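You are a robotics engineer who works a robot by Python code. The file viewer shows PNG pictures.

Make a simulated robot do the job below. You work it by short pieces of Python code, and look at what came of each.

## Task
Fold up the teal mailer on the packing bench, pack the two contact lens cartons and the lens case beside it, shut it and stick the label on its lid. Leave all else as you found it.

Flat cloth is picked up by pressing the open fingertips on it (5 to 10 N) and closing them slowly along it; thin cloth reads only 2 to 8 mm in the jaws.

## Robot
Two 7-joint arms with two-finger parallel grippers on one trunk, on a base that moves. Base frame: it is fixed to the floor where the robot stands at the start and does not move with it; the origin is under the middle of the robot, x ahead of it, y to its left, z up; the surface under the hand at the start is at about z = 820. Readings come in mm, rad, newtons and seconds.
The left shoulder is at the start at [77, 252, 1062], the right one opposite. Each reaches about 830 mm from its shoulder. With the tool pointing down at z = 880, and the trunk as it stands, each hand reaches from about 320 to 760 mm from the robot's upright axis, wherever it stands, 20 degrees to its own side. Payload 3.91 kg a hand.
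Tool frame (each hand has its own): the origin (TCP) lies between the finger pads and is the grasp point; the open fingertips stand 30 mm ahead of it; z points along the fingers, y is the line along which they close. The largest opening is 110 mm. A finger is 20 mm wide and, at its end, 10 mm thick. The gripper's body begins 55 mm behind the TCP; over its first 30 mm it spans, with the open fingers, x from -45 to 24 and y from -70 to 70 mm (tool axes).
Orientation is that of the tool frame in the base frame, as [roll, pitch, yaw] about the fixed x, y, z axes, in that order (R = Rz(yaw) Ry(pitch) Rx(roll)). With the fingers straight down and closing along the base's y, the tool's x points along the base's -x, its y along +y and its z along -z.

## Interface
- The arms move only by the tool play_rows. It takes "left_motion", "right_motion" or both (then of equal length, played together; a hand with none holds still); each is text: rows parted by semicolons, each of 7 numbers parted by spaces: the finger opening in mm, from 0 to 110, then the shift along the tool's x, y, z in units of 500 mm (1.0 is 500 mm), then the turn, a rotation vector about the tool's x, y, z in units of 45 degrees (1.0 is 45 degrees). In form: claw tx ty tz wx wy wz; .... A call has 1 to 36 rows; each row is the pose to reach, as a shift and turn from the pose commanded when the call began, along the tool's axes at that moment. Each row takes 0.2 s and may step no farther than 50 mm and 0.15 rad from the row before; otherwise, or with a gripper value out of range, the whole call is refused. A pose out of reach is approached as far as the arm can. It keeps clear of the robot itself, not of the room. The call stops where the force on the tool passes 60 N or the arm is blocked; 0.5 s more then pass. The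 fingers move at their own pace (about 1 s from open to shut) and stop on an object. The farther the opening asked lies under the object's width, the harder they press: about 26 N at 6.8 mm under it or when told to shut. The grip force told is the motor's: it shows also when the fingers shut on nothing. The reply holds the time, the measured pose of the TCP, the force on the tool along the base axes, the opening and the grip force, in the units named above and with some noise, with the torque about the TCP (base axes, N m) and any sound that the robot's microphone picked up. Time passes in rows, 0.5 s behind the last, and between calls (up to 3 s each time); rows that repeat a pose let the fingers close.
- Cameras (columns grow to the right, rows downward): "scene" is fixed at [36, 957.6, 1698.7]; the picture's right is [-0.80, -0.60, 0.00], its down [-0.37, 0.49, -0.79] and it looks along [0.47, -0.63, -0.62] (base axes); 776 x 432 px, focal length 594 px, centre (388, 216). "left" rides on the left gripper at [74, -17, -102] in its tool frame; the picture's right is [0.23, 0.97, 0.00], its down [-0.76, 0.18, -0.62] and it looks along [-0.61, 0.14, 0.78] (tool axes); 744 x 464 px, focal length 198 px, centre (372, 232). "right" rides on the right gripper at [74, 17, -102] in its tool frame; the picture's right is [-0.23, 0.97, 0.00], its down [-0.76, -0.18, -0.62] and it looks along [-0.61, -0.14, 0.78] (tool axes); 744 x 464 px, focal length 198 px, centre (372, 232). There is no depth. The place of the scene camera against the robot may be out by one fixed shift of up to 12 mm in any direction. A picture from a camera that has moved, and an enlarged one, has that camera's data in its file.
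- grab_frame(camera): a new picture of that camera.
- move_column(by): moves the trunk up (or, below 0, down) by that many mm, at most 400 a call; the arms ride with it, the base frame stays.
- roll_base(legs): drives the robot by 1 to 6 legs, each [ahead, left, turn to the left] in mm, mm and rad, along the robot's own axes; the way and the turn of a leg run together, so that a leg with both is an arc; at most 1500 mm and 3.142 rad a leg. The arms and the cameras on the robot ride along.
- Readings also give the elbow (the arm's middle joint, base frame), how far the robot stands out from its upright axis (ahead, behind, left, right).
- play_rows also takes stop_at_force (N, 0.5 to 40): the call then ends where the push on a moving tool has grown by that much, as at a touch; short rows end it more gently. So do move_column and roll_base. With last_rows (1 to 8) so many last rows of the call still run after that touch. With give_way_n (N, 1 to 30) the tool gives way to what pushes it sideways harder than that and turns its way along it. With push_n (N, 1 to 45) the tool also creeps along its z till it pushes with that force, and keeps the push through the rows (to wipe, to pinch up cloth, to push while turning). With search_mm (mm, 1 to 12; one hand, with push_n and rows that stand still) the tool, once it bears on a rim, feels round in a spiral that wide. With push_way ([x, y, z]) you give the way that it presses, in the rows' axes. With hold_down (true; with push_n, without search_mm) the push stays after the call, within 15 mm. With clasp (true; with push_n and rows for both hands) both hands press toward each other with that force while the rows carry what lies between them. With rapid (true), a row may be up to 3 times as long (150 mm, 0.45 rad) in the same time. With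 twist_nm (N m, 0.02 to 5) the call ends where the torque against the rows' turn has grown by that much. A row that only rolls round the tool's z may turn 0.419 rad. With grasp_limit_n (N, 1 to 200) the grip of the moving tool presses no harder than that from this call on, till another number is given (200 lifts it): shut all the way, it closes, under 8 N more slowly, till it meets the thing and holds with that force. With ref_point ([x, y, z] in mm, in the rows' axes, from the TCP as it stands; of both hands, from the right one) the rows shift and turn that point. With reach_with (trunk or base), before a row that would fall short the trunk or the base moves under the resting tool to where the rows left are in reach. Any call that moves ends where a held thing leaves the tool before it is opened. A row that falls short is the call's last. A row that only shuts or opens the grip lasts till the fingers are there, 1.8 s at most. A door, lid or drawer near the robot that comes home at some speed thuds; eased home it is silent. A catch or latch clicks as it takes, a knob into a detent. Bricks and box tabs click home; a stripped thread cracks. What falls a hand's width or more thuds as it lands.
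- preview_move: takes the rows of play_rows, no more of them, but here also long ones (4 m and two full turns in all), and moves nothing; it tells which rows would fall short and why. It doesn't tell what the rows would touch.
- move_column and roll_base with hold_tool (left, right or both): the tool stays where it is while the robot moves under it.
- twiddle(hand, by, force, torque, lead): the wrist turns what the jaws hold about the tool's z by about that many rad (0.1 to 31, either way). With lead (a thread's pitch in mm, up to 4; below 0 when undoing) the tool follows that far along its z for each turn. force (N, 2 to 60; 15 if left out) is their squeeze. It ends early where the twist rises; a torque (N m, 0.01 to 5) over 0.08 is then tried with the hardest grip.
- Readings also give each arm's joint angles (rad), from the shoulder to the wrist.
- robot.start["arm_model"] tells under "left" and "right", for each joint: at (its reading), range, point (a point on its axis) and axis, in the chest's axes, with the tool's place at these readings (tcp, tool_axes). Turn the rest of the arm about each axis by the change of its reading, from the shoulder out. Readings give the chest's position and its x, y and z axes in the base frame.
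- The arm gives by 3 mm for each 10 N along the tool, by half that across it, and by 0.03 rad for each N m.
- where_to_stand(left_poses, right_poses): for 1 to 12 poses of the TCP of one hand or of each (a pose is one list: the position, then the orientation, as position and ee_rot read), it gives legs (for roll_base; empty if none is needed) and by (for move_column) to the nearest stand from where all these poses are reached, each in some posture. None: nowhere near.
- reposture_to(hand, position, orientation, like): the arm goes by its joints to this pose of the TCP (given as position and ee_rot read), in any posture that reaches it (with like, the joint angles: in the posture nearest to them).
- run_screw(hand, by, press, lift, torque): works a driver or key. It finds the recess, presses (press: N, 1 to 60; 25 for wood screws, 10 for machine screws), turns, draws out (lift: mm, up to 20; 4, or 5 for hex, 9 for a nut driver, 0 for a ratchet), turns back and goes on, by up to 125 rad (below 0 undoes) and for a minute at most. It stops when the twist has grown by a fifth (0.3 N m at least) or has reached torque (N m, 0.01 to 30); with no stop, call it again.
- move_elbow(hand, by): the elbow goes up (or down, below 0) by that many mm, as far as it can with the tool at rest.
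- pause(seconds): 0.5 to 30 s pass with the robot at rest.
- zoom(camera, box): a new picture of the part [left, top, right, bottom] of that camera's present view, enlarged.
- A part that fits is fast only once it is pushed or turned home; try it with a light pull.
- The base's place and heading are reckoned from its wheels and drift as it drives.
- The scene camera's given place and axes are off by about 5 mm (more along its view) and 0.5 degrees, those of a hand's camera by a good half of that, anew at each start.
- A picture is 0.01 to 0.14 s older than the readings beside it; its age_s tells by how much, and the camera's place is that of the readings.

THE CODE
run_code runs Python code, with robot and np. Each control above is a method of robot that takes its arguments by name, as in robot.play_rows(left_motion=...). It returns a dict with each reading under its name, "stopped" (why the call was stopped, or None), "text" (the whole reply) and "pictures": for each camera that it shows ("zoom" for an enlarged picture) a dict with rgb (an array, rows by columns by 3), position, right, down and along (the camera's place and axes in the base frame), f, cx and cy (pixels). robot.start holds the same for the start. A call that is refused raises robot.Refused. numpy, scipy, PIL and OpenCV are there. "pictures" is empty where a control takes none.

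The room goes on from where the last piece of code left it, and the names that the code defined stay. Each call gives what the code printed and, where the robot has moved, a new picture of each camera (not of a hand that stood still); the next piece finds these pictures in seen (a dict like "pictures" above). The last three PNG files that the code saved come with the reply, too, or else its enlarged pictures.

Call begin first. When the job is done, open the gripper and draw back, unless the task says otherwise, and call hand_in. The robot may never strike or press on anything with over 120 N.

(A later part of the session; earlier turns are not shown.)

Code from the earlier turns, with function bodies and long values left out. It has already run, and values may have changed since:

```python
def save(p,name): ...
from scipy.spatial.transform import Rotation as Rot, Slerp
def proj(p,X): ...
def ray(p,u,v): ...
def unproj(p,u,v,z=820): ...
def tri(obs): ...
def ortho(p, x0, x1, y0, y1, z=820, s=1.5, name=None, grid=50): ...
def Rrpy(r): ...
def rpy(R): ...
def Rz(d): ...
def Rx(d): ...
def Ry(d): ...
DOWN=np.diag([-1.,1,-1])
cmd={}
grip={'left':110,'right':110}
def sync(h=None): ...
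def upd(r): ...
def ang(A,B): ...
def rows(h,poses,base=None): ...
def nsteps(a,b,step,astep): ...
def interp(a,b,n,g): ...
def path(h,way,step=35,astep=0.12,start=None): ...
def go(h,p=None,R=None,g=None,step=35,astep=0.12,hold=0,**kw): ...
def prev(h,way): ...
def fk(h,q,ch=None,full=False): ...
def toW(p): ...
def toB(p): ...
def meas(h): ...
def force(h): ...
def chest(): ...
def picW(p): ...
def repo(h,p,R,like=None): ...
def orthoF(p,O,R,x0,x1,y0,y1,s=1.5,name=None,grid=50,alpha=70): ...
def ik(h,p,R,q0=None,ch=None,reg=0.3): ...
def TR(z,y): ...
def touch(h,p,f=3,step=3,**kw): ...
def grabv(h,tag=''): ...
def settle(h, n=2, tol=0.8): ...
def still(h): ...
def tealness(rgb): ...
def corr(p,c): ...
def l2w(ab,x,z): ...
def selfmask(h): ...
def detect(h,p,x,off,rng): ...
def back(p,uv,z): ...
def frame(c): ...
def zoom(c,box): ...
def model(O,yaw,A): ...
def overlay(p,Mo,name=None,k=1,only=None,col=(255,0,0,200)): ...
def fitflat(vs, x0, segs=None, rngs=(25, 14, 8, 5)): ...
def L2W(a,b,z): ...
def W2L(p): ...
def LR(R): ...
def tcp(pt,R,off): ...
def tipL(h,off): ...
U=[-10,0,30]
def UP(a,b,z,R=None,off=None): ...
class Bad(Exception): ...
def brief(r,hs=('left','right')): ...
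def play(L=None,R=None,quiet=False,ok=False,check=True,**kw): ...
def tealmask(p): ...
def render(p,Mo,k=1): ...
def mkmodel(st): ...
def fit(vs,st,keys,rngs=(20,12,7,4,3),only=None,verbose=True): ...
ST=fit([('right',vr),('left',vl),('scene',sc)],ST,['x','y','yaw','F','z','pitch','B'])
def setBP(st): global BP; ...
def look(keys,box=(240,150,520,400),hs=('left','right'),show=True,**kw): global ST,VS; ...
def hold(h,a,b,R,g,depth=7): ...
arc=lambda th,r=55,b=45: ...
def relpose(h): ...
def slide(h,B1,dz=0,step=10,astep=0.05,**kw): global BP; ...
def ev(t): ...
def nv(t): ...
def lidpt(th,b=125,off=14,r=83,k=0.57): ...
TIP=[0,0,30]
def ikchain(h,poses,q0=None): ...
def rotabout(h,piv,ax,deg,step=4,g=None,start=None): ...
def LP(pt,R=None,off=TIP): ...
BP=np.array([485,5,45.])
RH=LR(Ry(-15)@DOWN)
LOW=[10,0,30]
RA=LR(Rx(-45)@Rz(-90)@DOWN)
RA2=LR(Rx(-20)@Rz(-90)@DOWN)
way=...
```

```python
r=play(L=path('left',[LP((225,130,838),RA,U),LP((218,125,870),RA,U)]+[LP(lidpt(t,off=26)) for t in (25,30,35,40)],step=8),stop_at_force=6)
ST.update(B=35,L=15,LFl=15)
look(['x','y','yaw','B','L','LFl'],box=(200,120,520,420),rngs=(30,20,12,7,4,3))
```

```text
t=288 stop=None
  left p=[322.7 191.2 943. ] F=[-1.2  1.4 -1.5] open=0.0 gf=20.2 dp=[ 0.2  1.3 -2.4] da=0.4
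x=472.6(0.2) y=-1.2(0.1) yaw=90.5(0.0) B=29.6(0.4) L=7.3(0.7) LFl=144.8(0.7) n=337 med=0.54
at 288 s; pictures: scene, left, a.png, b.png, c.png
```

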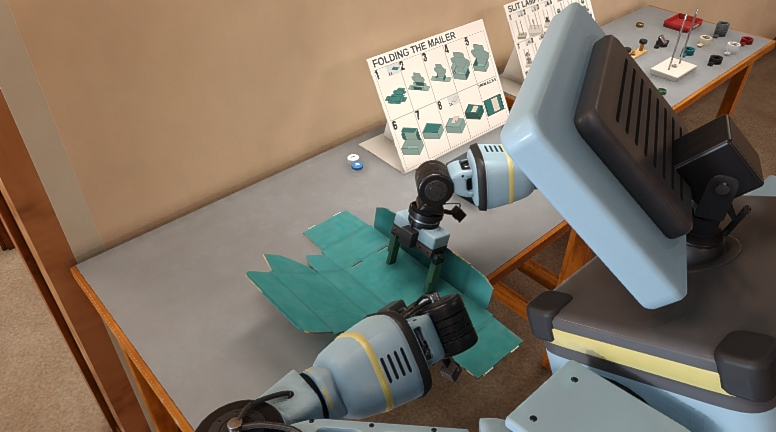

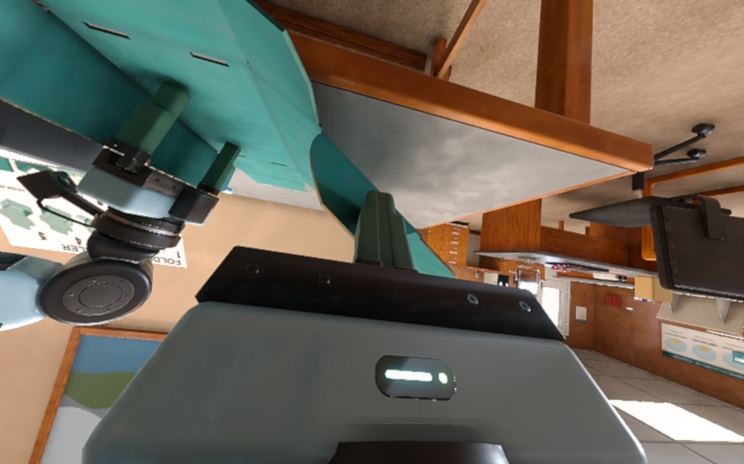

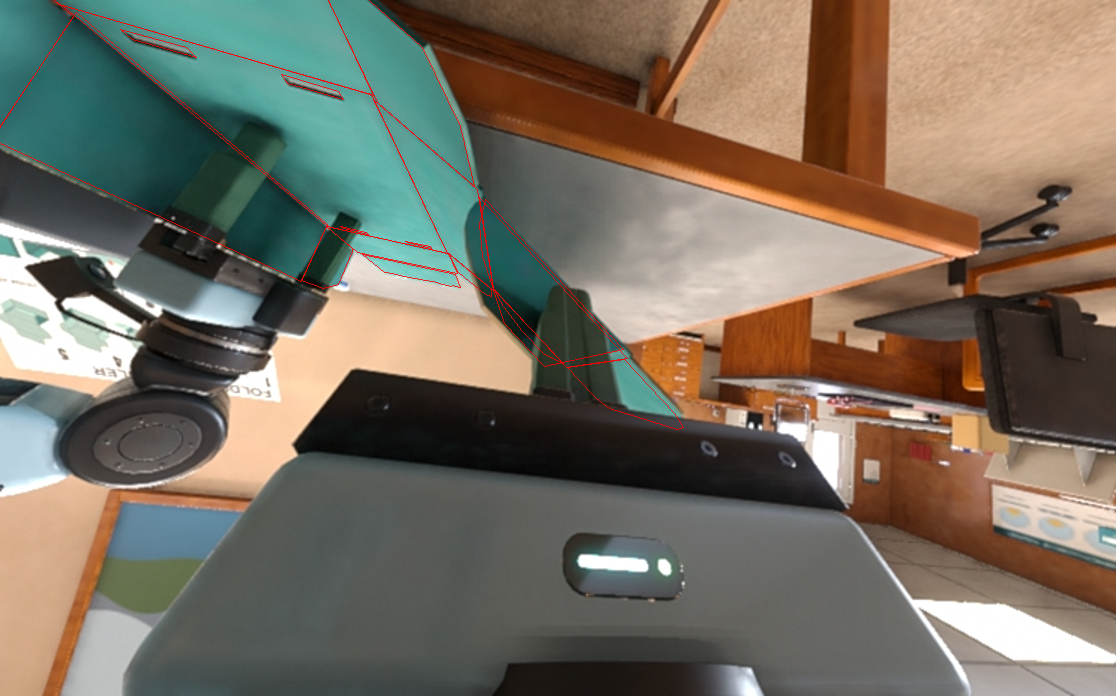

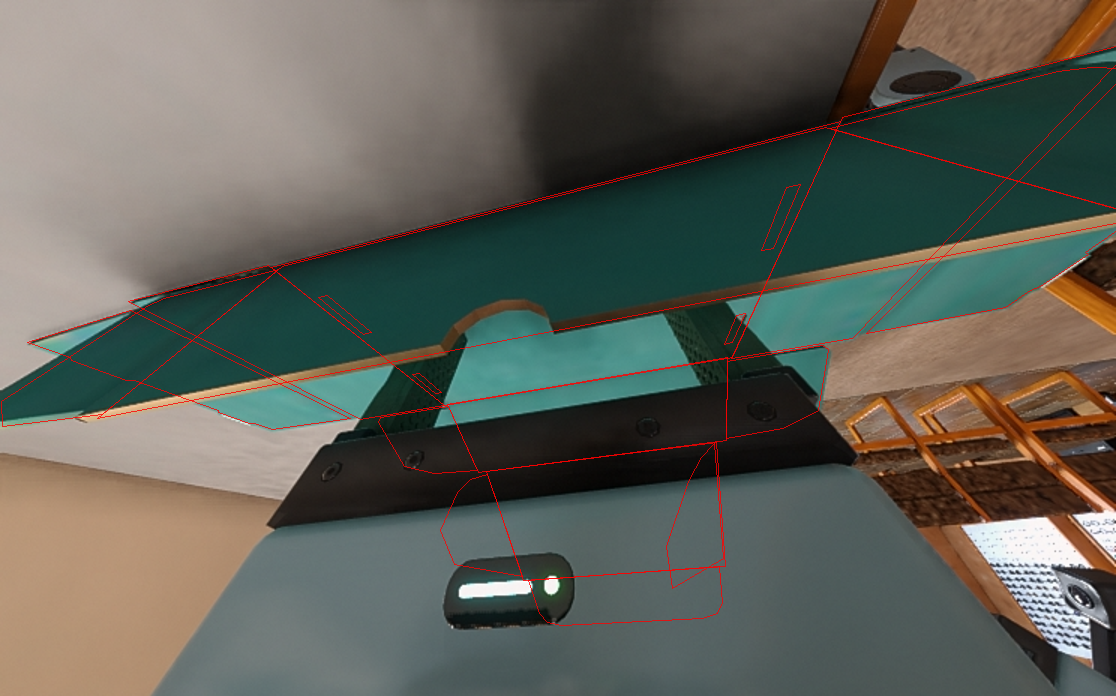

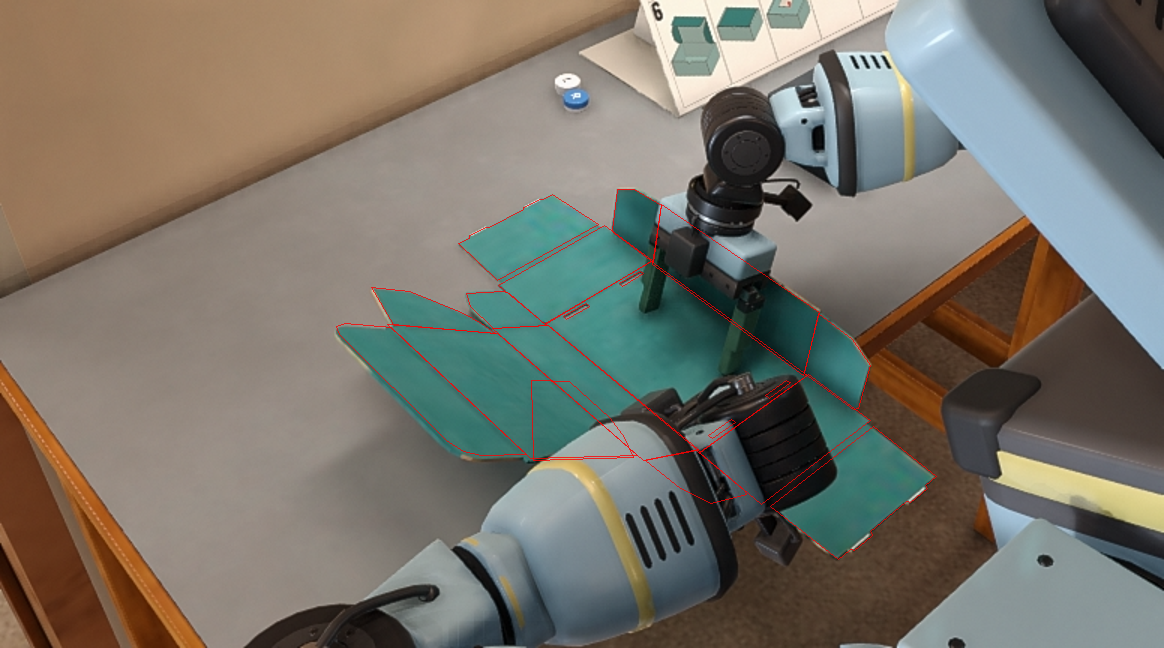

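```python
ST['LFl']=45
RB=LR(TR((-0.45,-0.75,-0.48),(0.857,-0.514,0))); print(np.round(RB,2))
def lidpt2(th,dl,b=70,off=14,r=60): return np.array([69.5,b,822])+75*ev(th)+r*ev(th+dl)-off*nv(th+dl)
way=[LP((200,108,898),RB),LP(lidpt2(30,7,70,16,75),RB)]+[LP(lidpt2(t,7+(t-30)*0.2),RB) for t in range(35,61,5)]
r=play(L=path('left',way,step=8,astep=0.06),stop_at_force=6)
ST.update(B=58,L=12,LFl=25)
look(['x','y','yaw','B','L'],box=(200,120,520,420),rngs=(20,12,7,4,3))
```

```text
[[-0.4  0.5  0.8]
 [ 0.2  0.9 -0.4]
 [-0.9 -0.  -0.5]]
t=291 stop=TOUCH stopped in row 12 (left hand): t
  left p=[339.  212.3 914.7] F=[-0.4  0.3 -0.3] open=0.0 gf=20.6 dp=[0.  2.5 0.2] da=0.4
x=478.6(0.2) y=-6.7(0.2) yaw=85.1(0.1) B=43.1(1.5) L=30.0(20.0) n=231 med=0.43
at 292 s; pictures: scene, left, a.png, b.png, c.png
```

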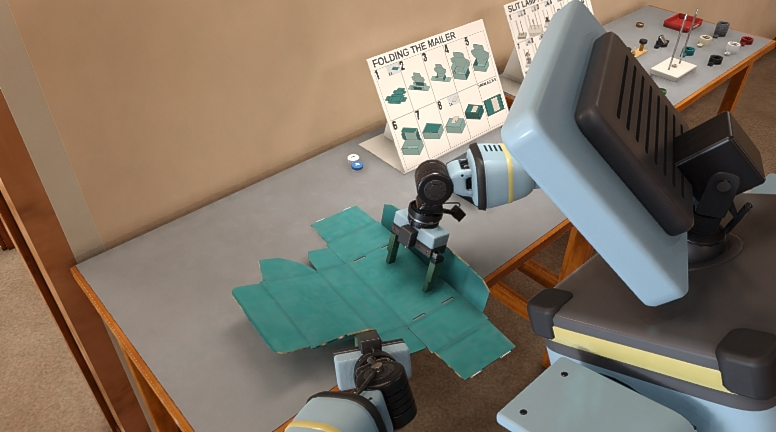

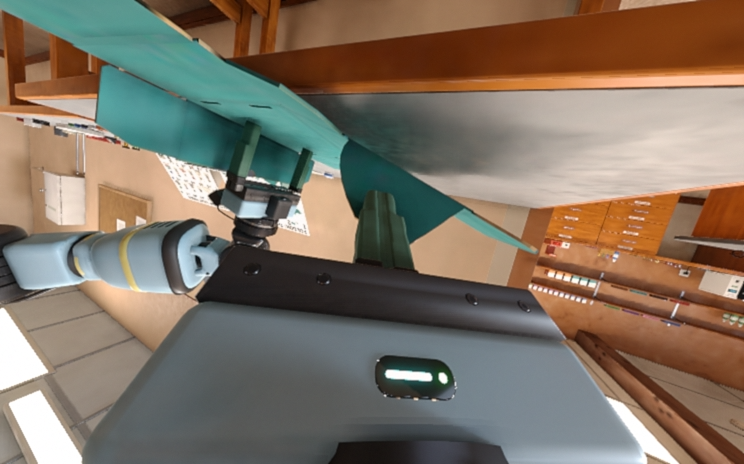

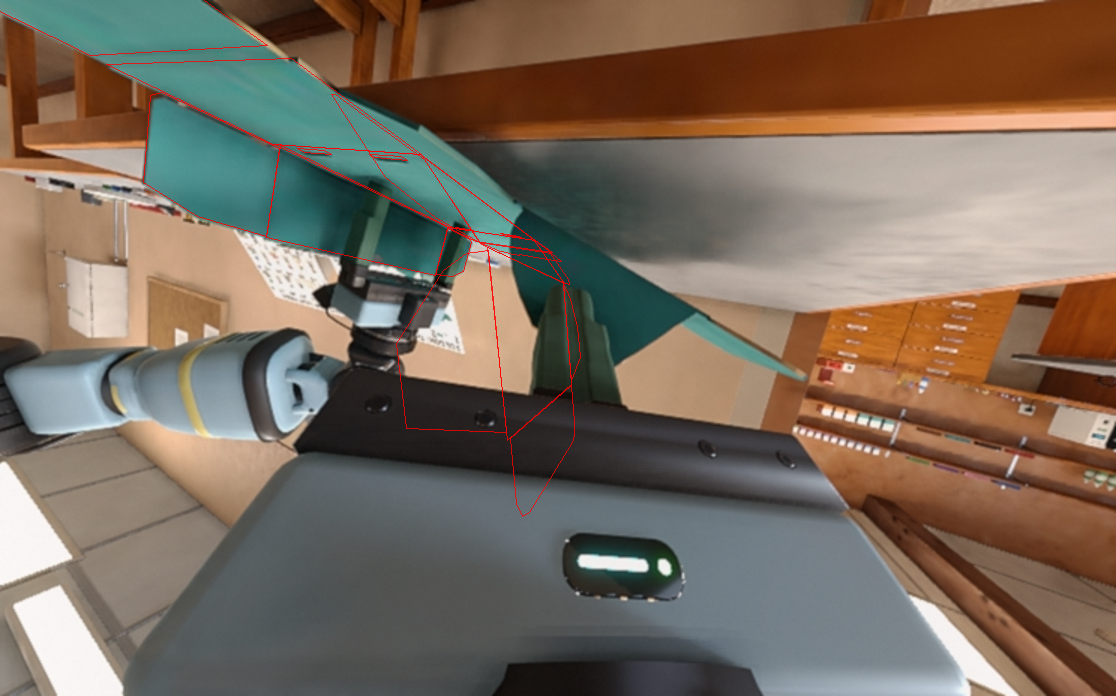

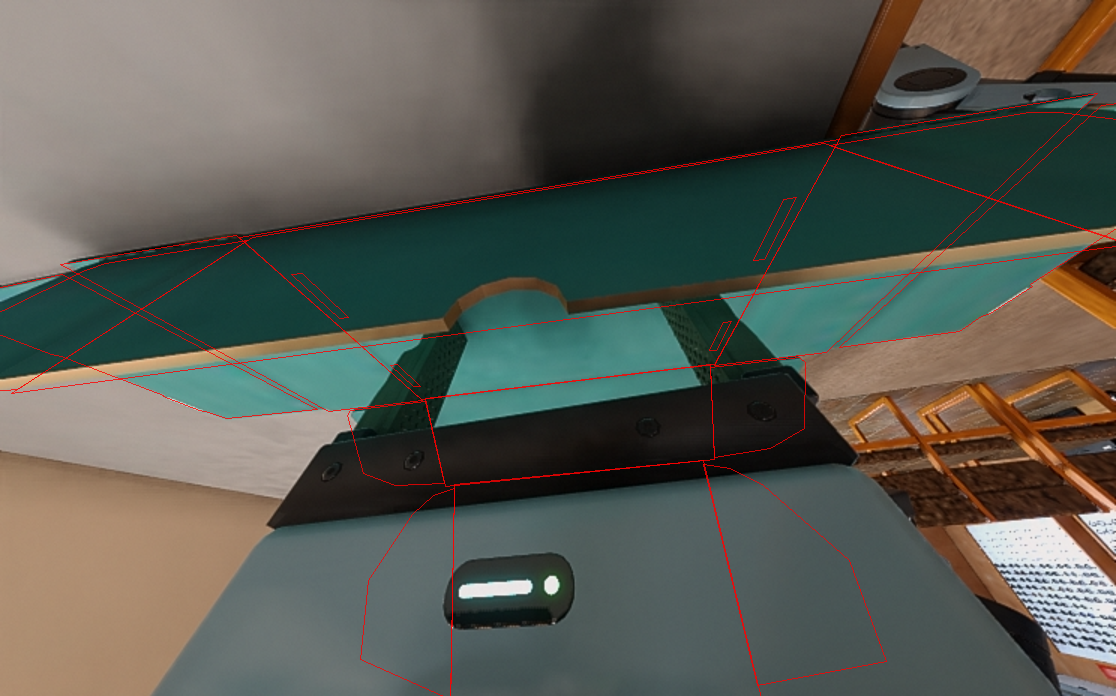

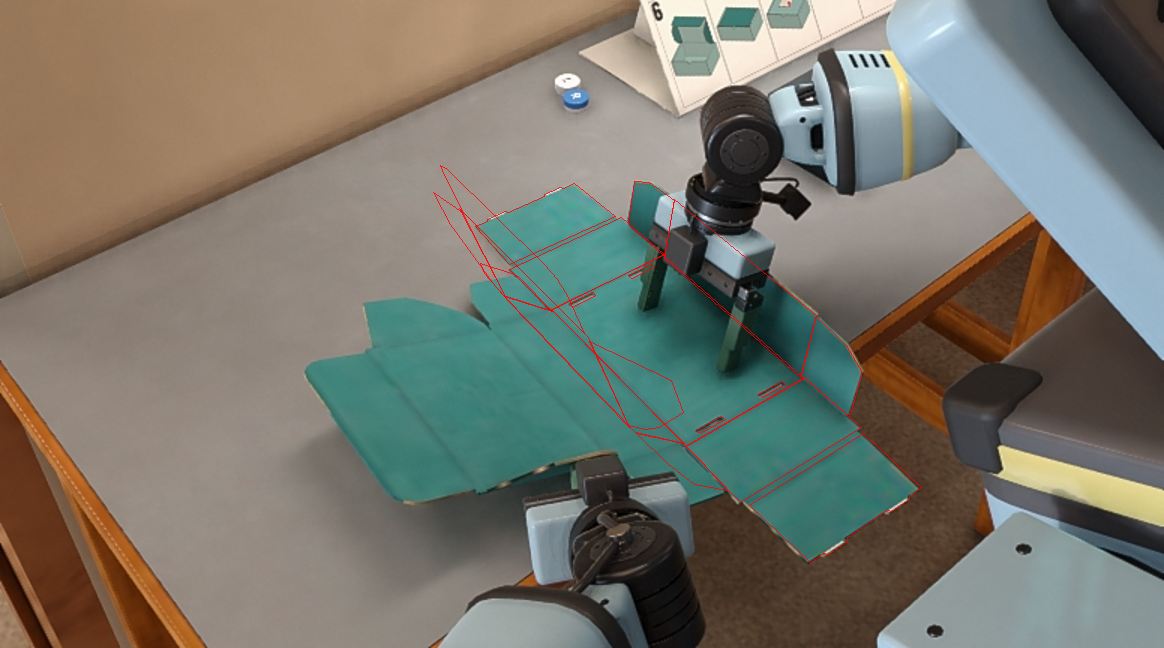

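```python
ST.update(B=18,L=3,LFl=70)
ST=fit(VS,ST,['x','y','yaw','B','L','LFl','F','T'],rngs=(15,10,7,4,3)); setBP(ST)
for (h,p),n in zip(VS,'abc'):
    if h!='right': overlay(p,mkmodel(ST),n+'.png',k=1.5)
print(tipL('left',TIP), tipL('left',[92,-17,-102]), tipL('right',LOW))
```

```text
x=478.7(0.2) y=-6.9(0.1) yaw=85.0(0.0) B=17.8(0.4) L=2.6(0.7) LFl=50.1(2.7) F=81.7(0.3) T=1.3(0.5) n=430 med=0.44
[195.8 134.5 899.7] [243.5 288.5 885.4] [-22.2   1.9 822.3]
at 292 s; pictures: a.png, c.png
```

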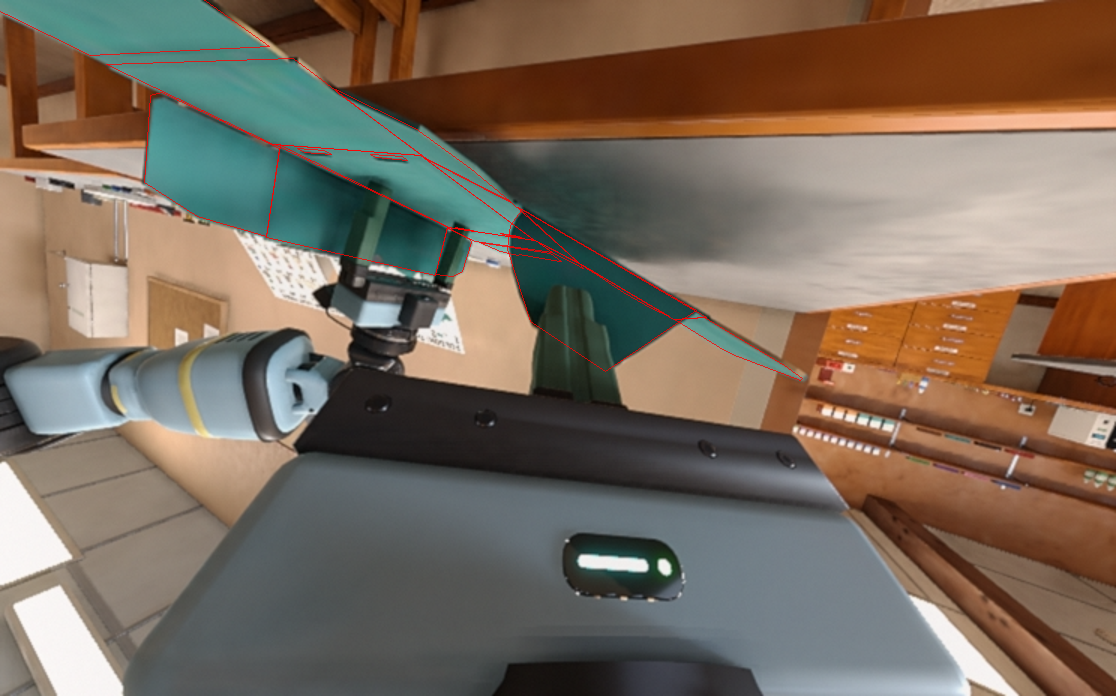

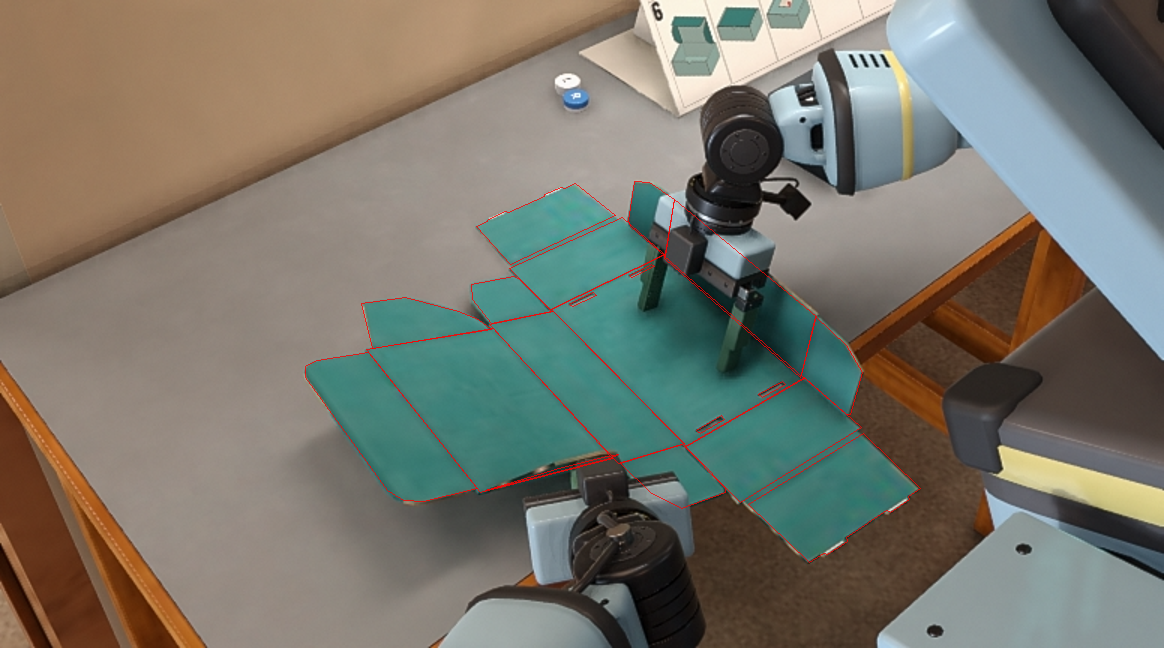

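```python
t0=W2L(cmd['left'][0]+cmd['left'][1]@TIP); RB=cmd['left'][1]
r=play(L=path('left',[LP(t0+[10,20,-15],RB),LP(t0+[20,55,-40],RB)],step=8))
ST.update(B=6,L=0,LFl=30)
look(['x','y','yaw','B','L','LFl'],box=(200,120,520,420),rngs=(20,12,7,4,3),show=False)
for (h,p),n in zip(VS,'abc'):
    if h!='right': overlay(p,mkmodel(ST),n+'.png',k=1.5)
print(W2L([352,224,820]),W2L([351,300,820]))
```

```text
t=295 stop=None
  left p=[283.3 236.2 875.1] F=[ 0.2 -0.3 -0.1] open=0.0 gf=20.6 dp=[-2.6  1.7  0.6] da=0.4
x=478.4(0.2) y=-6.7(0.1) yaw=85.0(0.0) B=7.1(0.4) L=-1.3(0.5) LFl=36.2(1.6) n=451 med=0.59
[218.7 146.2 820. ] [294.3 153.9 820. ]
at 295 s; pictures: scene, left, a.png, c.png
```

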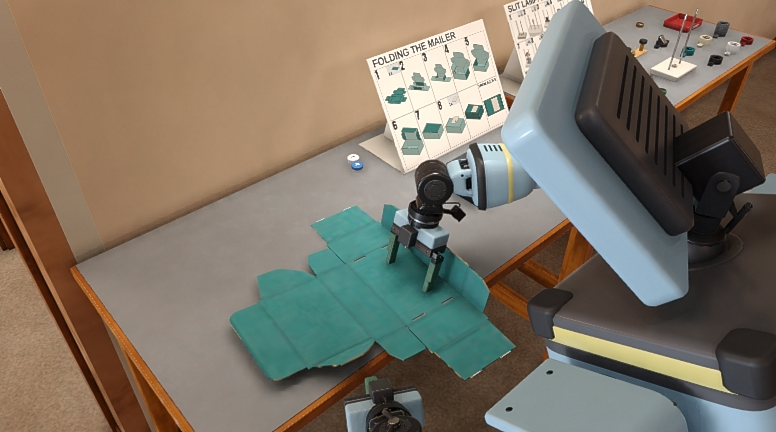

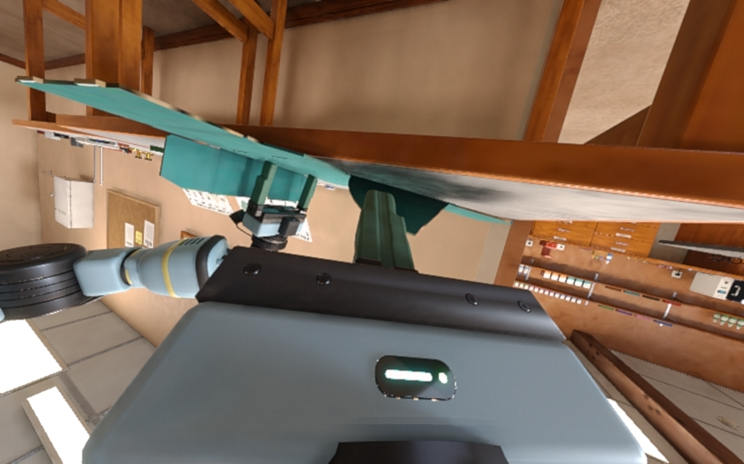

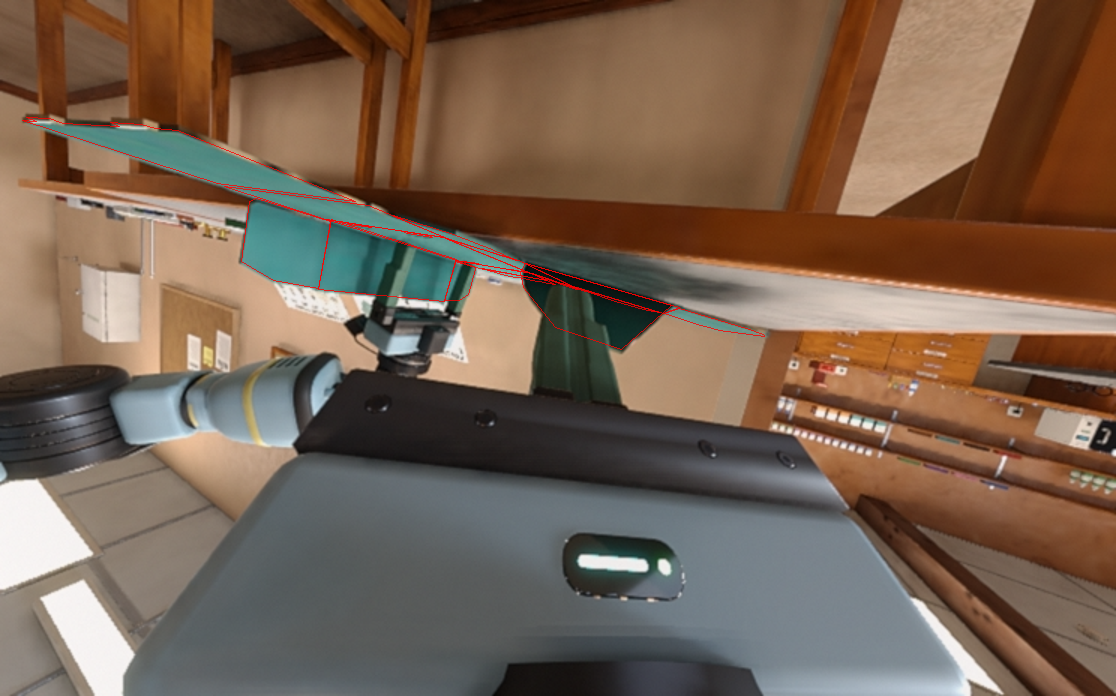

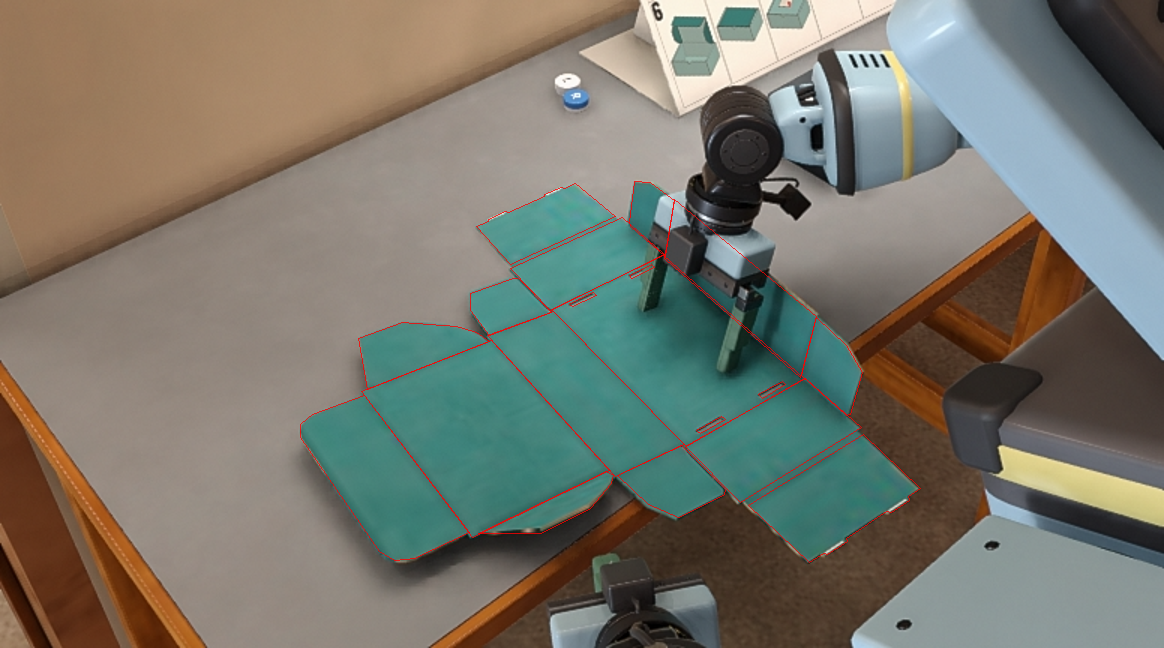

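```python
def boxpts(x0,x1,y0,y1,z0,z1,d=5):
    g=[np.linspace(a,b,max(2,int(abs(b-a)/d)+1)) for a,b in ((x0,x1),(y0,y1),(z0,z1))]
    G=np.stack(np.meshgrid(*g,indexing='ij'),-1); m=np.zeros(G.shape[:3],bool); m[[0,-1]]=1; m[:,[0,-1]]=1; m[:,:,[0,-1]]=1
    return G[m]
_sp=np.random.default_rng(0).normal(size=(500,3)); _sp/=np.linalg.norm(_sp,axis=1)[:,None]
def handpts(h,g):
    w=g/2; cy=-17 if h=='left' else 17
    return {'tip':np.r_[boxpts(-10,10,w,w+10,0,30,2.5),boxpts(-10,10,-w,-w-10,0,30,2.5)],
      'finger':np.r_[boxpts(-11,11,w,w+14,-55,0,3),boxpts(-11,11,-w,-w-14,-55,0,3)],
      'body':np.r_[boxpts(-24,24,-70,70,-110,-55),boxpts(-47,-24,-19,19,-100,-55),boxpts(-36,36,-36,36,-150,-110,8)],
      'cam':boxpts(58,100,cy-20,cy+20,-130,-88),'wrist':_sp*58+[0,0,-190]}
from matplotlib.path import Path as MPath
```

```text
Traceback (most recent call last):
  File "code39", line 13, in <module>
    from matplotlib.path import Path as MPath
ModuleNotFoundError: No module named 'matplotlib'
at 295 s; pictures: none, as the robot has not moved
```

```python
def polydist(X,P):
    n=np.cross(P[1]-P[0],P[-1]-P[0]); n/=np.linalg.norm(n); u=(P[1]-P[0])/np.linalg.norm(P[1]-P[0]); v=np.cross(n,u)
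    Q=np.c_[(P-P[0])@u,(P-P[0])@v]; Y=np.c_[(X-P[0])@u,(X-P[0])@v]; hgt=(X-P[0])@n
    ins=np.zeros(len(X),bool); de=np.full(len(X),1e9)
    for A,B in zip(Q,np.roll(Q,-1,0)):
        d=B-A; t=np.clip((Y-A)@d/(d@d),0,1); de=np.minimum(de,np.linalg.norm(Y-A-t[:,None]*d,axis=1))
        with np.errstate(all='ignore'): ins^=((A[1]>Y[:,1])!=(B[1]>Y[:,1]))&(Y[:,0]<A[0]+d[0]*(Y[:,1]-A[1])/d[1])
    return np.where(ins,np.abs(hgt),np.hypot(hgt,de))
def clear(h,pose,g,st,lim=12,tag='',other=None):
    Mo=mkmodel(st); out=[]; p,R=pose[:2]
    for part,X in handpts(h,g).items():
        X=X@R.T+p
        dx=np.maximum(0,(355.5-0.0157*X[:,1])-X[:,0]); dz=X[:,2]-820
        d=np.where(dx>0,np.hypot(dx,np.maximum(dz,0)),dz).min()
        if d<lim: out.append('%s-TABLE %.0f'%(part,d))
        for n,P in Mo.items():
            if isinstance(P,tuple) or n.startswith('slot'): continue
            d=polydist(X,P).min()
            if d<lim: out.append('%s-%s %.0f'%(part,n,d))
        if other is not None:
            from scipy.spatial import cKDTree
            oh='left' if h=='right' else 'right'
            for op,Y in handpts(oh,other[2]).items():
                d=cKDTree(Y@other[1].T+other[0]).query(X)[0].min()
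                if d<lim+10: out.append('%s-OTHER.%s %.0f'%(part,op,d))
    print(tag,'; '.join(out))
def TH(z):
    # closing line level, camera below
    z=np.array(z,float); z/=np.linalg.norm(z); y=np.array([-z[1],z[0],0]); return TR(z,y)
R1=TH((np.cos(np.radians(0.9)),np.sin(np.radians(0.9)),0)); print(np.round(R1,2))
def Rs(th,cn,ce): return LR(TH(np.array([0,-np.sqrt(1-cn*cn-ce*ce),0])+cn*nv(th)-ce*ev(th)))
plan=[(7,-1,LP((318,165,832),R1)),(7,-1,LP((318,78,832),R1)),(15,6,LP(lidpt2(15,6,66,11,160),R1)),(25,10,LP(lidpt2(25,10,55,12,120),R1)),
 (35,9,LP(lidpt2(35,9,55,13,70),Rs(35,.1,.25))),(45,7,LP(lidpt2(45,7,55,13,35),Rs(45,.2,.42))),(60,7,LP(lidpt2(60,7,55,13,25),Rs(60,.3,.5))),(75,7,LP(lidpt2(75,7,55,13,25),Rs(75,.38,.5))),(90,8,LP(lidpt2(90,8,55,13,25),Rs(90,.45,.5))),(102,8,LP(lidpt2(102,8,55,13,25),Rs(102,.45,.5)))]
for th,dl,ps in plan:
    clear('left',ps,0,{**ST,'B':th,'L':dl},tag='B=%d'%th,other=(*meas('right'),100))
for th in (90,102,110): clear('right',meas('right'),100,{**ST,'B':th,'L':8},lim=25,tag='R B=%d'%th)
ikchain('left',[p[2] for p in plan])
```

```text
[[ 0. -0.  1.]
 [ 0.  1.  0.]
 [-1.  0.  0.]]
B=7 tip-TABLE 9
B=7 tip-TABLE 2; tip-T 8; finger-TABLE 1; body-TABLE 7
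B=15 tip-T 0; finger-L 11; finger-T 3; body-LFl 0
B=25 tip-L 0; tip-T 9; tip-LFl 12; finger-L 0; finger-T 8; finger-LFl 0; body-LFl 0
B=35 tip-L 0; tip-LFl 11; finger-L 1; finger-LFl 2; body-LFl 5
B=45 tip-L 0; finger-L 4; finger-LFl 7
B=60 tip-L 1; finger-L 8
B=75 tip-L 3
B=90 tip-L 5
B=102 tip-L 5
R B=90 tip-TABLE 2; tip-base 0; body-F 15
R B=102 tip-TABLE 2; tip-base 0; body-F 15; wrist-L 22; wrist-T 9
R B=110 tip-TABLE 2; tip-base 0; body-F 15; body-L 3; body-T 3; wrist-L 0; wrist-T 0
[1.2, 1.13, -1.8, 2.14, -1.07, -1.38, 2.11] err 0.0 elbow [  46.9  562.3 1009.3] wrist [122.  321.1 832. ]
[1.31, 1.01, -1.73, 1.95, -0.92, -1.24, 2.13] err 0.0 elbow [  86.9  540.4 1002.1] wrist [208.7 313.5 832. ]
[1.4, 1.02, -1.69, 2.08, -0.78, -1.25, 1.97] err 0.0 elbow [  97.5  542.2 1018.2] wrist [218.6 289.8 888.5]
[1.44, 0.89, -1.66, 2.12, -0.68, -1.35, 1.83] err 0.0 elbow [ 129.6  514.5 1006.6] wrist [225.  236.4 912.7]
[1.51, 0.96, -1.71, 2.11, -0.74, -0.92, 1.92] err 0.0 elbow [ 122.8  529.9 1027.4] wrist [234.4 263.8 917.8]
[1.59, 0.95, -1.75, 2.08, -0.66, -0.69, 1.89] err 0.0 elbow [ 133.5  527.4 1040.6] wrist [251.7 265.1 928.9]
[1.8, 0.91, -1.87, 2.1, -0.36, -0.6, 1.74] err 0.0 elbow [ 157.1  520.  1078.4] wrist [266.8 253.8 967.2]
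[1.98, 0.83, -1.97, 2.13, -0.08, -0.66, 1.63] err 0.0 elbow [ 183.8  500.4 1114.4] wrist [ 271.9  226.9 1002. ]
[2.13, 0.7, -2.03, 2.13, 0.22, -0.74, 1.57] err 0.0 elbow [ 211.5  467.5 1150.8] wrist [ 277.1  189.7 1033.6]
[2.17, 0.56, -2.01, 2.11, 0.42, -0.92, 1.59] err 0.0 elbow [ 235.1  427.1 1167. ] wrist [ 273.   143.5 1051.5]
at 295 s; pictures: none, as the robot has not moved
```

```python
play(L=path('left',[LP((290,185,850),R1),LP((322,170,834),R1)])); settle('left')
r=play(L=path('left',[LP((322,76,833.5),R1)],step=8),stop_at_force=4); print(tipL('left',TIP)); assert not r['stopped']
way=[LP((320,76,850),R1),LP(lidpt2(15,6,74,11,168),R1),LP(lidpt2(22,10,72,12,145),R1),LP(lidpt2(30,11,70,12,110),Rs(30,.05,.15)),LP(lidpt2(37,9,62,13,70),Rs(37,.1,.25)),LP(lidpt2(45,7,55,13,40),Rs(45,.2,.42))]
r=play(L=path('left',way,step=8,astep=0.06),stop_at_force=6)
ST.update(B=45,L=7)
look(['x','y','yaw','B','L'],box=(200,100,520,420),rngs=(20,12,7,4,3),show=False)
for (h,p),n in zip(VS,'abc'):
    if h!='right': overlay(p,mkmodel(ST),n+'.png',k=1.5)
```

```text
t=298 stop=None
  left p=[305.  329.  833.8] F=[-0.2 -0.  -0.4] open=0.0 gf=20.4 dp=[-2.4  0.5 -0.2] da=0.4
t=303 stop=None
  left p=[400.9 321.8 835. ] F=[0.7 0.2 0.6] open=0.0 gf=20.3 dp=[-0.2  1.5  1.5] da=0.3
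[323.5  76.3 834.9]
t=309 stop=TOUCH stopped in row 18 (left hand): t
  left p=[399.8 254.  919.9] F=[ 0.7 -1.2 -1.1] open=0.0 gf=20.8 dp=[-0.2  0.3  0.7] da=0.3
x=480.0(0.2) y=-13.1(0.2) yaw=85.4(0.1) B=27.7(0.2) L=4.7(0.3) n=328 med=0.62
at 309 s; pictures: scene, left, a.png, c.png
```

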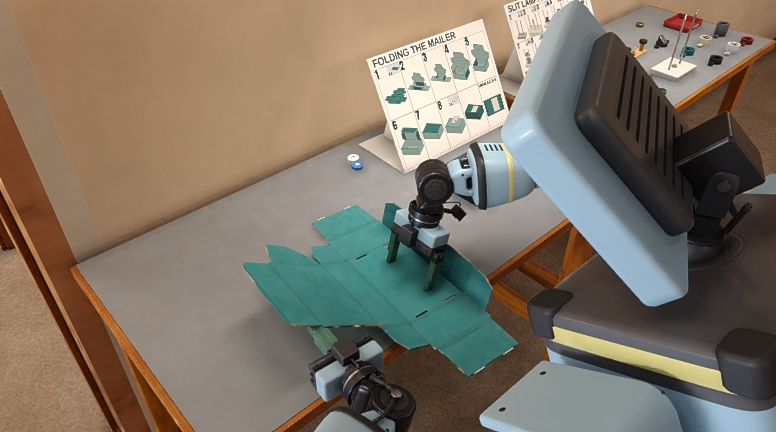

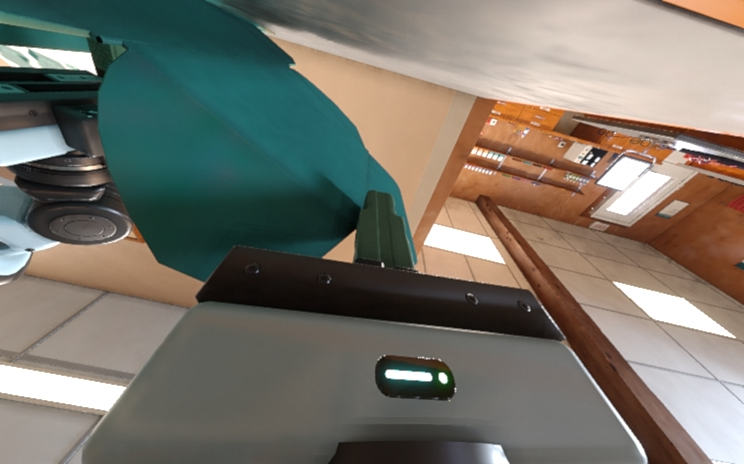

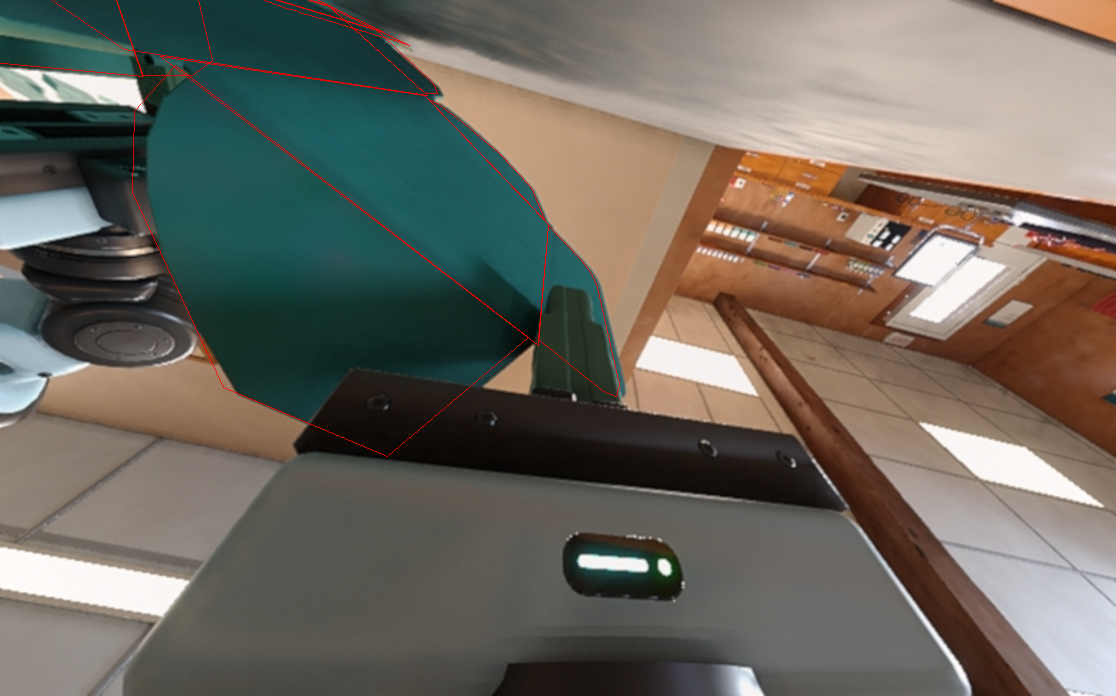

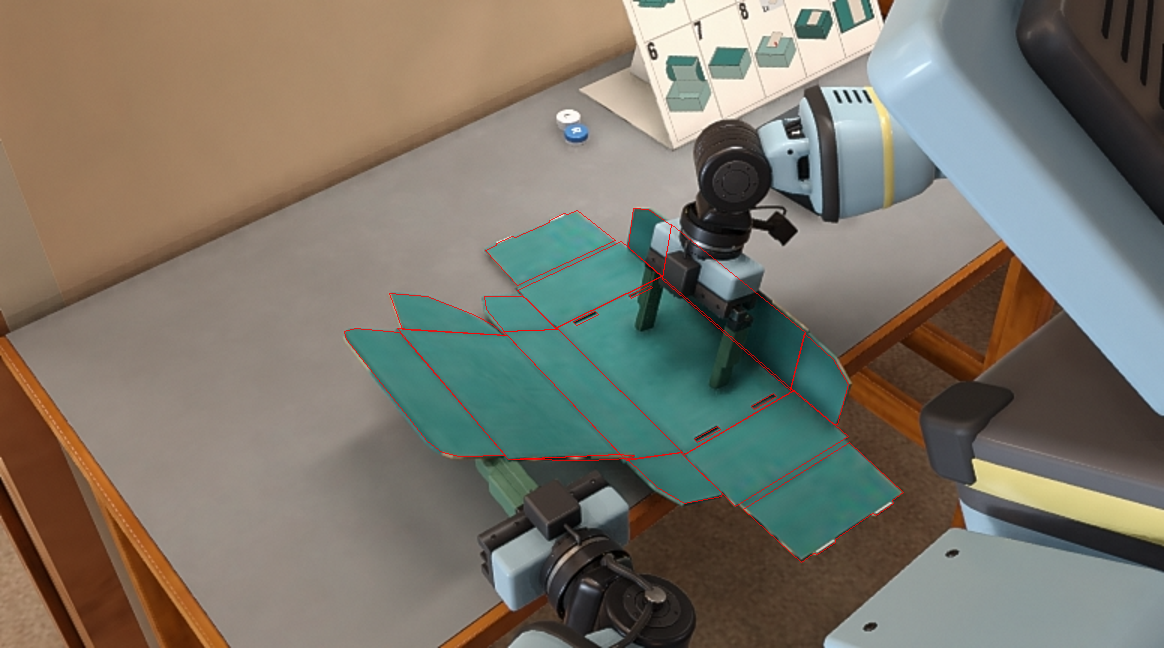

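```python
print(tipL('left',TIP), tipL('right',LOW))
way=[LP(lidpt2(28,5,68,13,156),Rs(33,.15,.05))]+[LP(lidpt2(t,5+(t-28)*0.3,62,13,156),Rs(t+5+(t-28)*0.3,min(.35,.15+(t-28)*.006),min(.25,.05+(t-28)*.008))) for t in range(33,76,6)]
for t,ps in zip([28]+list(range(33,76,6)),way): clear('left',ps,0,{**ST,'B':t,'L':5+(t-28)*0.3},tag='B=%d'%t,other=(*meas('right'),100))
ikchain('left',way[::3])
r=play(L=path('left',way,step=8,astep=0.06),stop_at_force=6)
ST.update(B=75,L=18)
look(['x','y','yaw','B','L','T'],box=(200,100,520,420),rngs=(20,12,7,4,3),show=False)
for (h,p),n in zip(VS,'abc'):
    if h!='right': overlay(p,mkmodel(ST),n+'.png',k=1.5)
```

```text
[260.7  72.4 919.6] [-14.3   4.7 824.5]
B=28 tip-T 1; finger-T 9
B=33 tip-T 0; finger-T 4
B=39 tip-T 1; finger-T 5
B=45 tip-T 1; finger-T 6
B=51 tip-T 2; finger-T 7
B=57 tip-T 2; finger-T 8
B=63 tip-T 3; finger-T 10
B=69 tip-T 4; finger-T 11
B=75 tip-T 5
[1.45, 1.1, -1.69, 2.13, -0.95, -1.05, 2.07] err 0.0 elbow [  86.4  556.9 1037.6] wrist [220.1 309.9 909.6]
[1.68, 1.14, -1.68, 2.27, -0.61, -0.81, 1.88] err 0.0 elbow [  95.8  563.4 1078.1] wrist [233.5 299.3 997.4]
[1.99, 0.98, -1.75, 2.34, -0.05, -0.87, 1.6] err 0.0 elbow [ 150.6  533.1 1123.8] wrist [ 239.2  241.1 1077.7]
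t=320 stop=None
  left p=[ 398.5   95.6 1056.8] F=[ 0.   1.3 -0.8] open=0.0 gf=20.3 dp=[-0.9  1.1 -2.4] da=0.6
x=481.3(0.3) y=-13.4(0.2) yaw=85.6(0.1) B=80.5(0.3) L=9.9(0.5) T=5.0(0.7) n=267 med=0.61
at 320 s; pictures: scene, left, a.png, c.png
```

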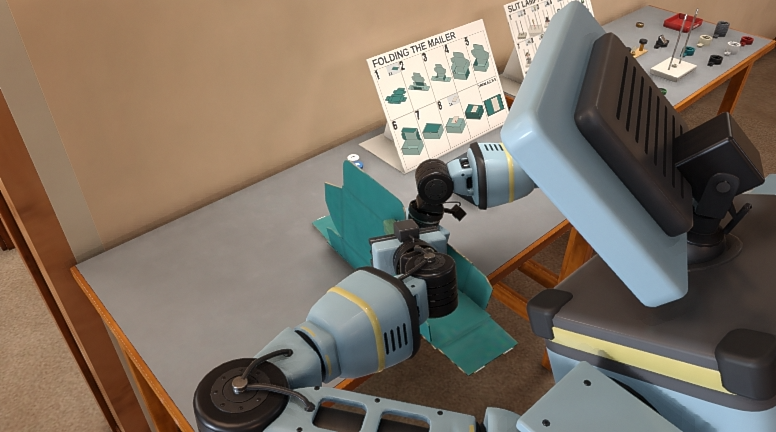

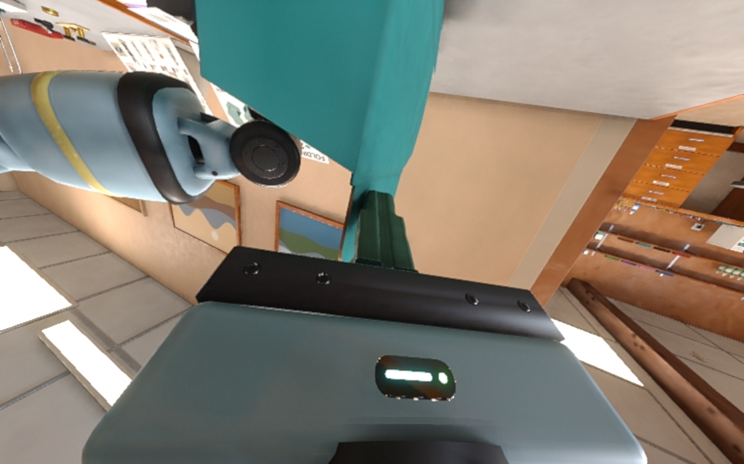

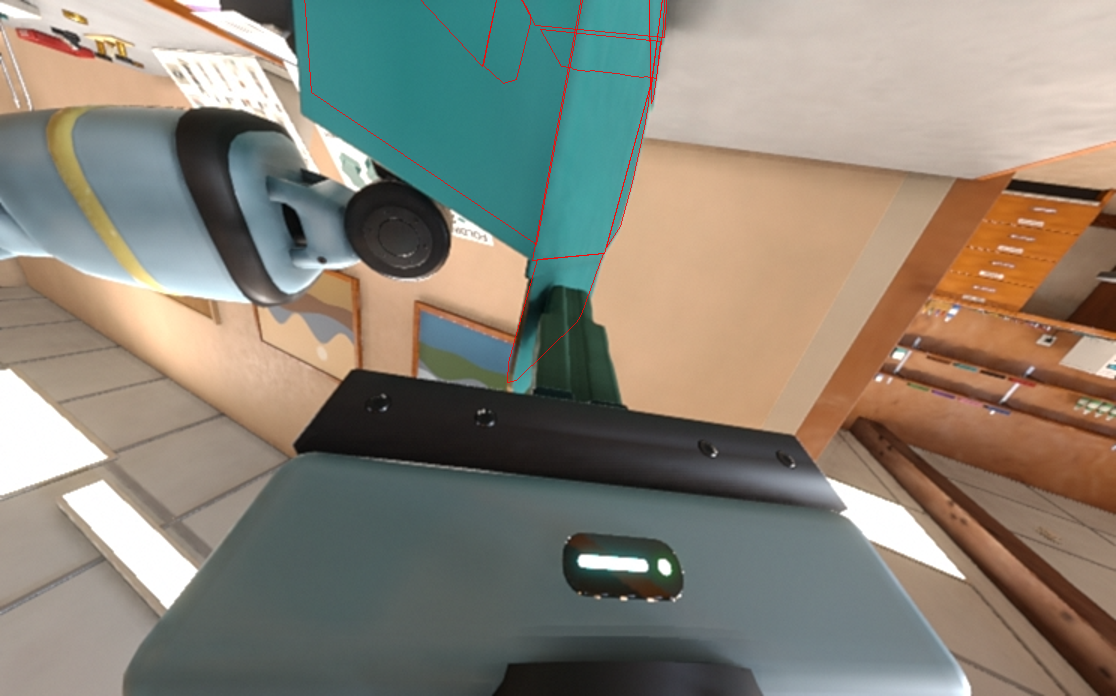

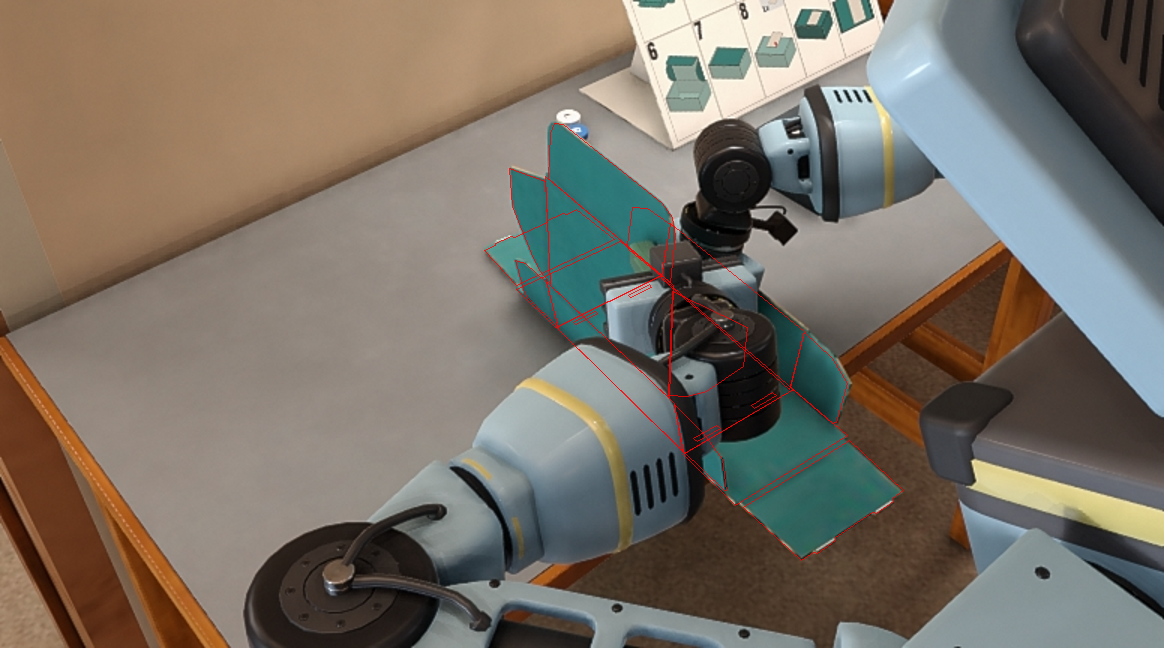

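```python
def lp(t,L=11): return LP(lidpt2(t,L,62,13,156),Rs(t+L,.35,.25))
way=[lp(t) for t in (84,88,92,97)]
clear('right',meas('right'),100,{**ST,'B':97,'L':11},lim=40,tag='R')
r=play(L=path('left',way,step=8,astep=0.06),stop_at_force=6)
ST.update(B=96,L=11)
look(['x','y','yaw','B','L','T'],box=(200,100,520,420),rngs=(20,12,7,4,3),show=False)
way=[lp(90,9),lp(80,6),lp(70,3),lp(60,0),lp(52,0)]
r=play(L=path('left',way,step=12,astep=0.08))
r=play(L=path('left',[(cmd['left'][0]+Rz(BP[2])@[40,60,0],)],step=12,astep=0.08))
ST.update(B=62,L=1,T=1)
look(['x','y','yaw','B','L','T'],box=(200,100,520,420),rngs=(20,12,7,4,3),show=False)
for (h,p),n in zip(VS,'abc'):
    if h!='right': overlay(p,mkmodel(ST),n+'.png',k=1.5)
```

```text
R tip-TABLE 5; tip-base 2; finger-TABLE 34; finger-base 31; finger-F 38; body-F 25; body-L 27; body-T 34; cam-F 34; wrist-L 24; wrist-T 9
t=323 stop=None
  left p=[ 393.2   27.2 1059.9] F=[ 0.3  0.4 -0.2] open=0.0 gf=20.8 dp=[-1.8  1.6  0.7] da=0.8
x=480.1(0.2) y=-12.7(0.1) yaw=85.6(0.1) B=96.4(0.2) L=11.2(0.3) T=-0.7(0.7) n=353 med=0.46
t=328 stop=None
  left p=[410.9 229.3 995.8] F=[ 0.9 -0.2 -0.6] open=0.0 gf=20.5 dp=[1.7 1.  0.3] da=0.9
t=330 stop=None
  left p=[353.8 275.  996.2] F=[-0.3  0.4  0.1] open=0.0 gf=20.9 dp=[1.3 2.2 0.7] da=0.9
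x=479.1(0.2) y=-18.5(0.1) yaw=87.7(0.0) B=61.5(0.3) L=-0.1(0.5) T=-0.7(0.9) n=330 med=0.48
at 331 s; pictures: scene, left, a.png, c.png
```

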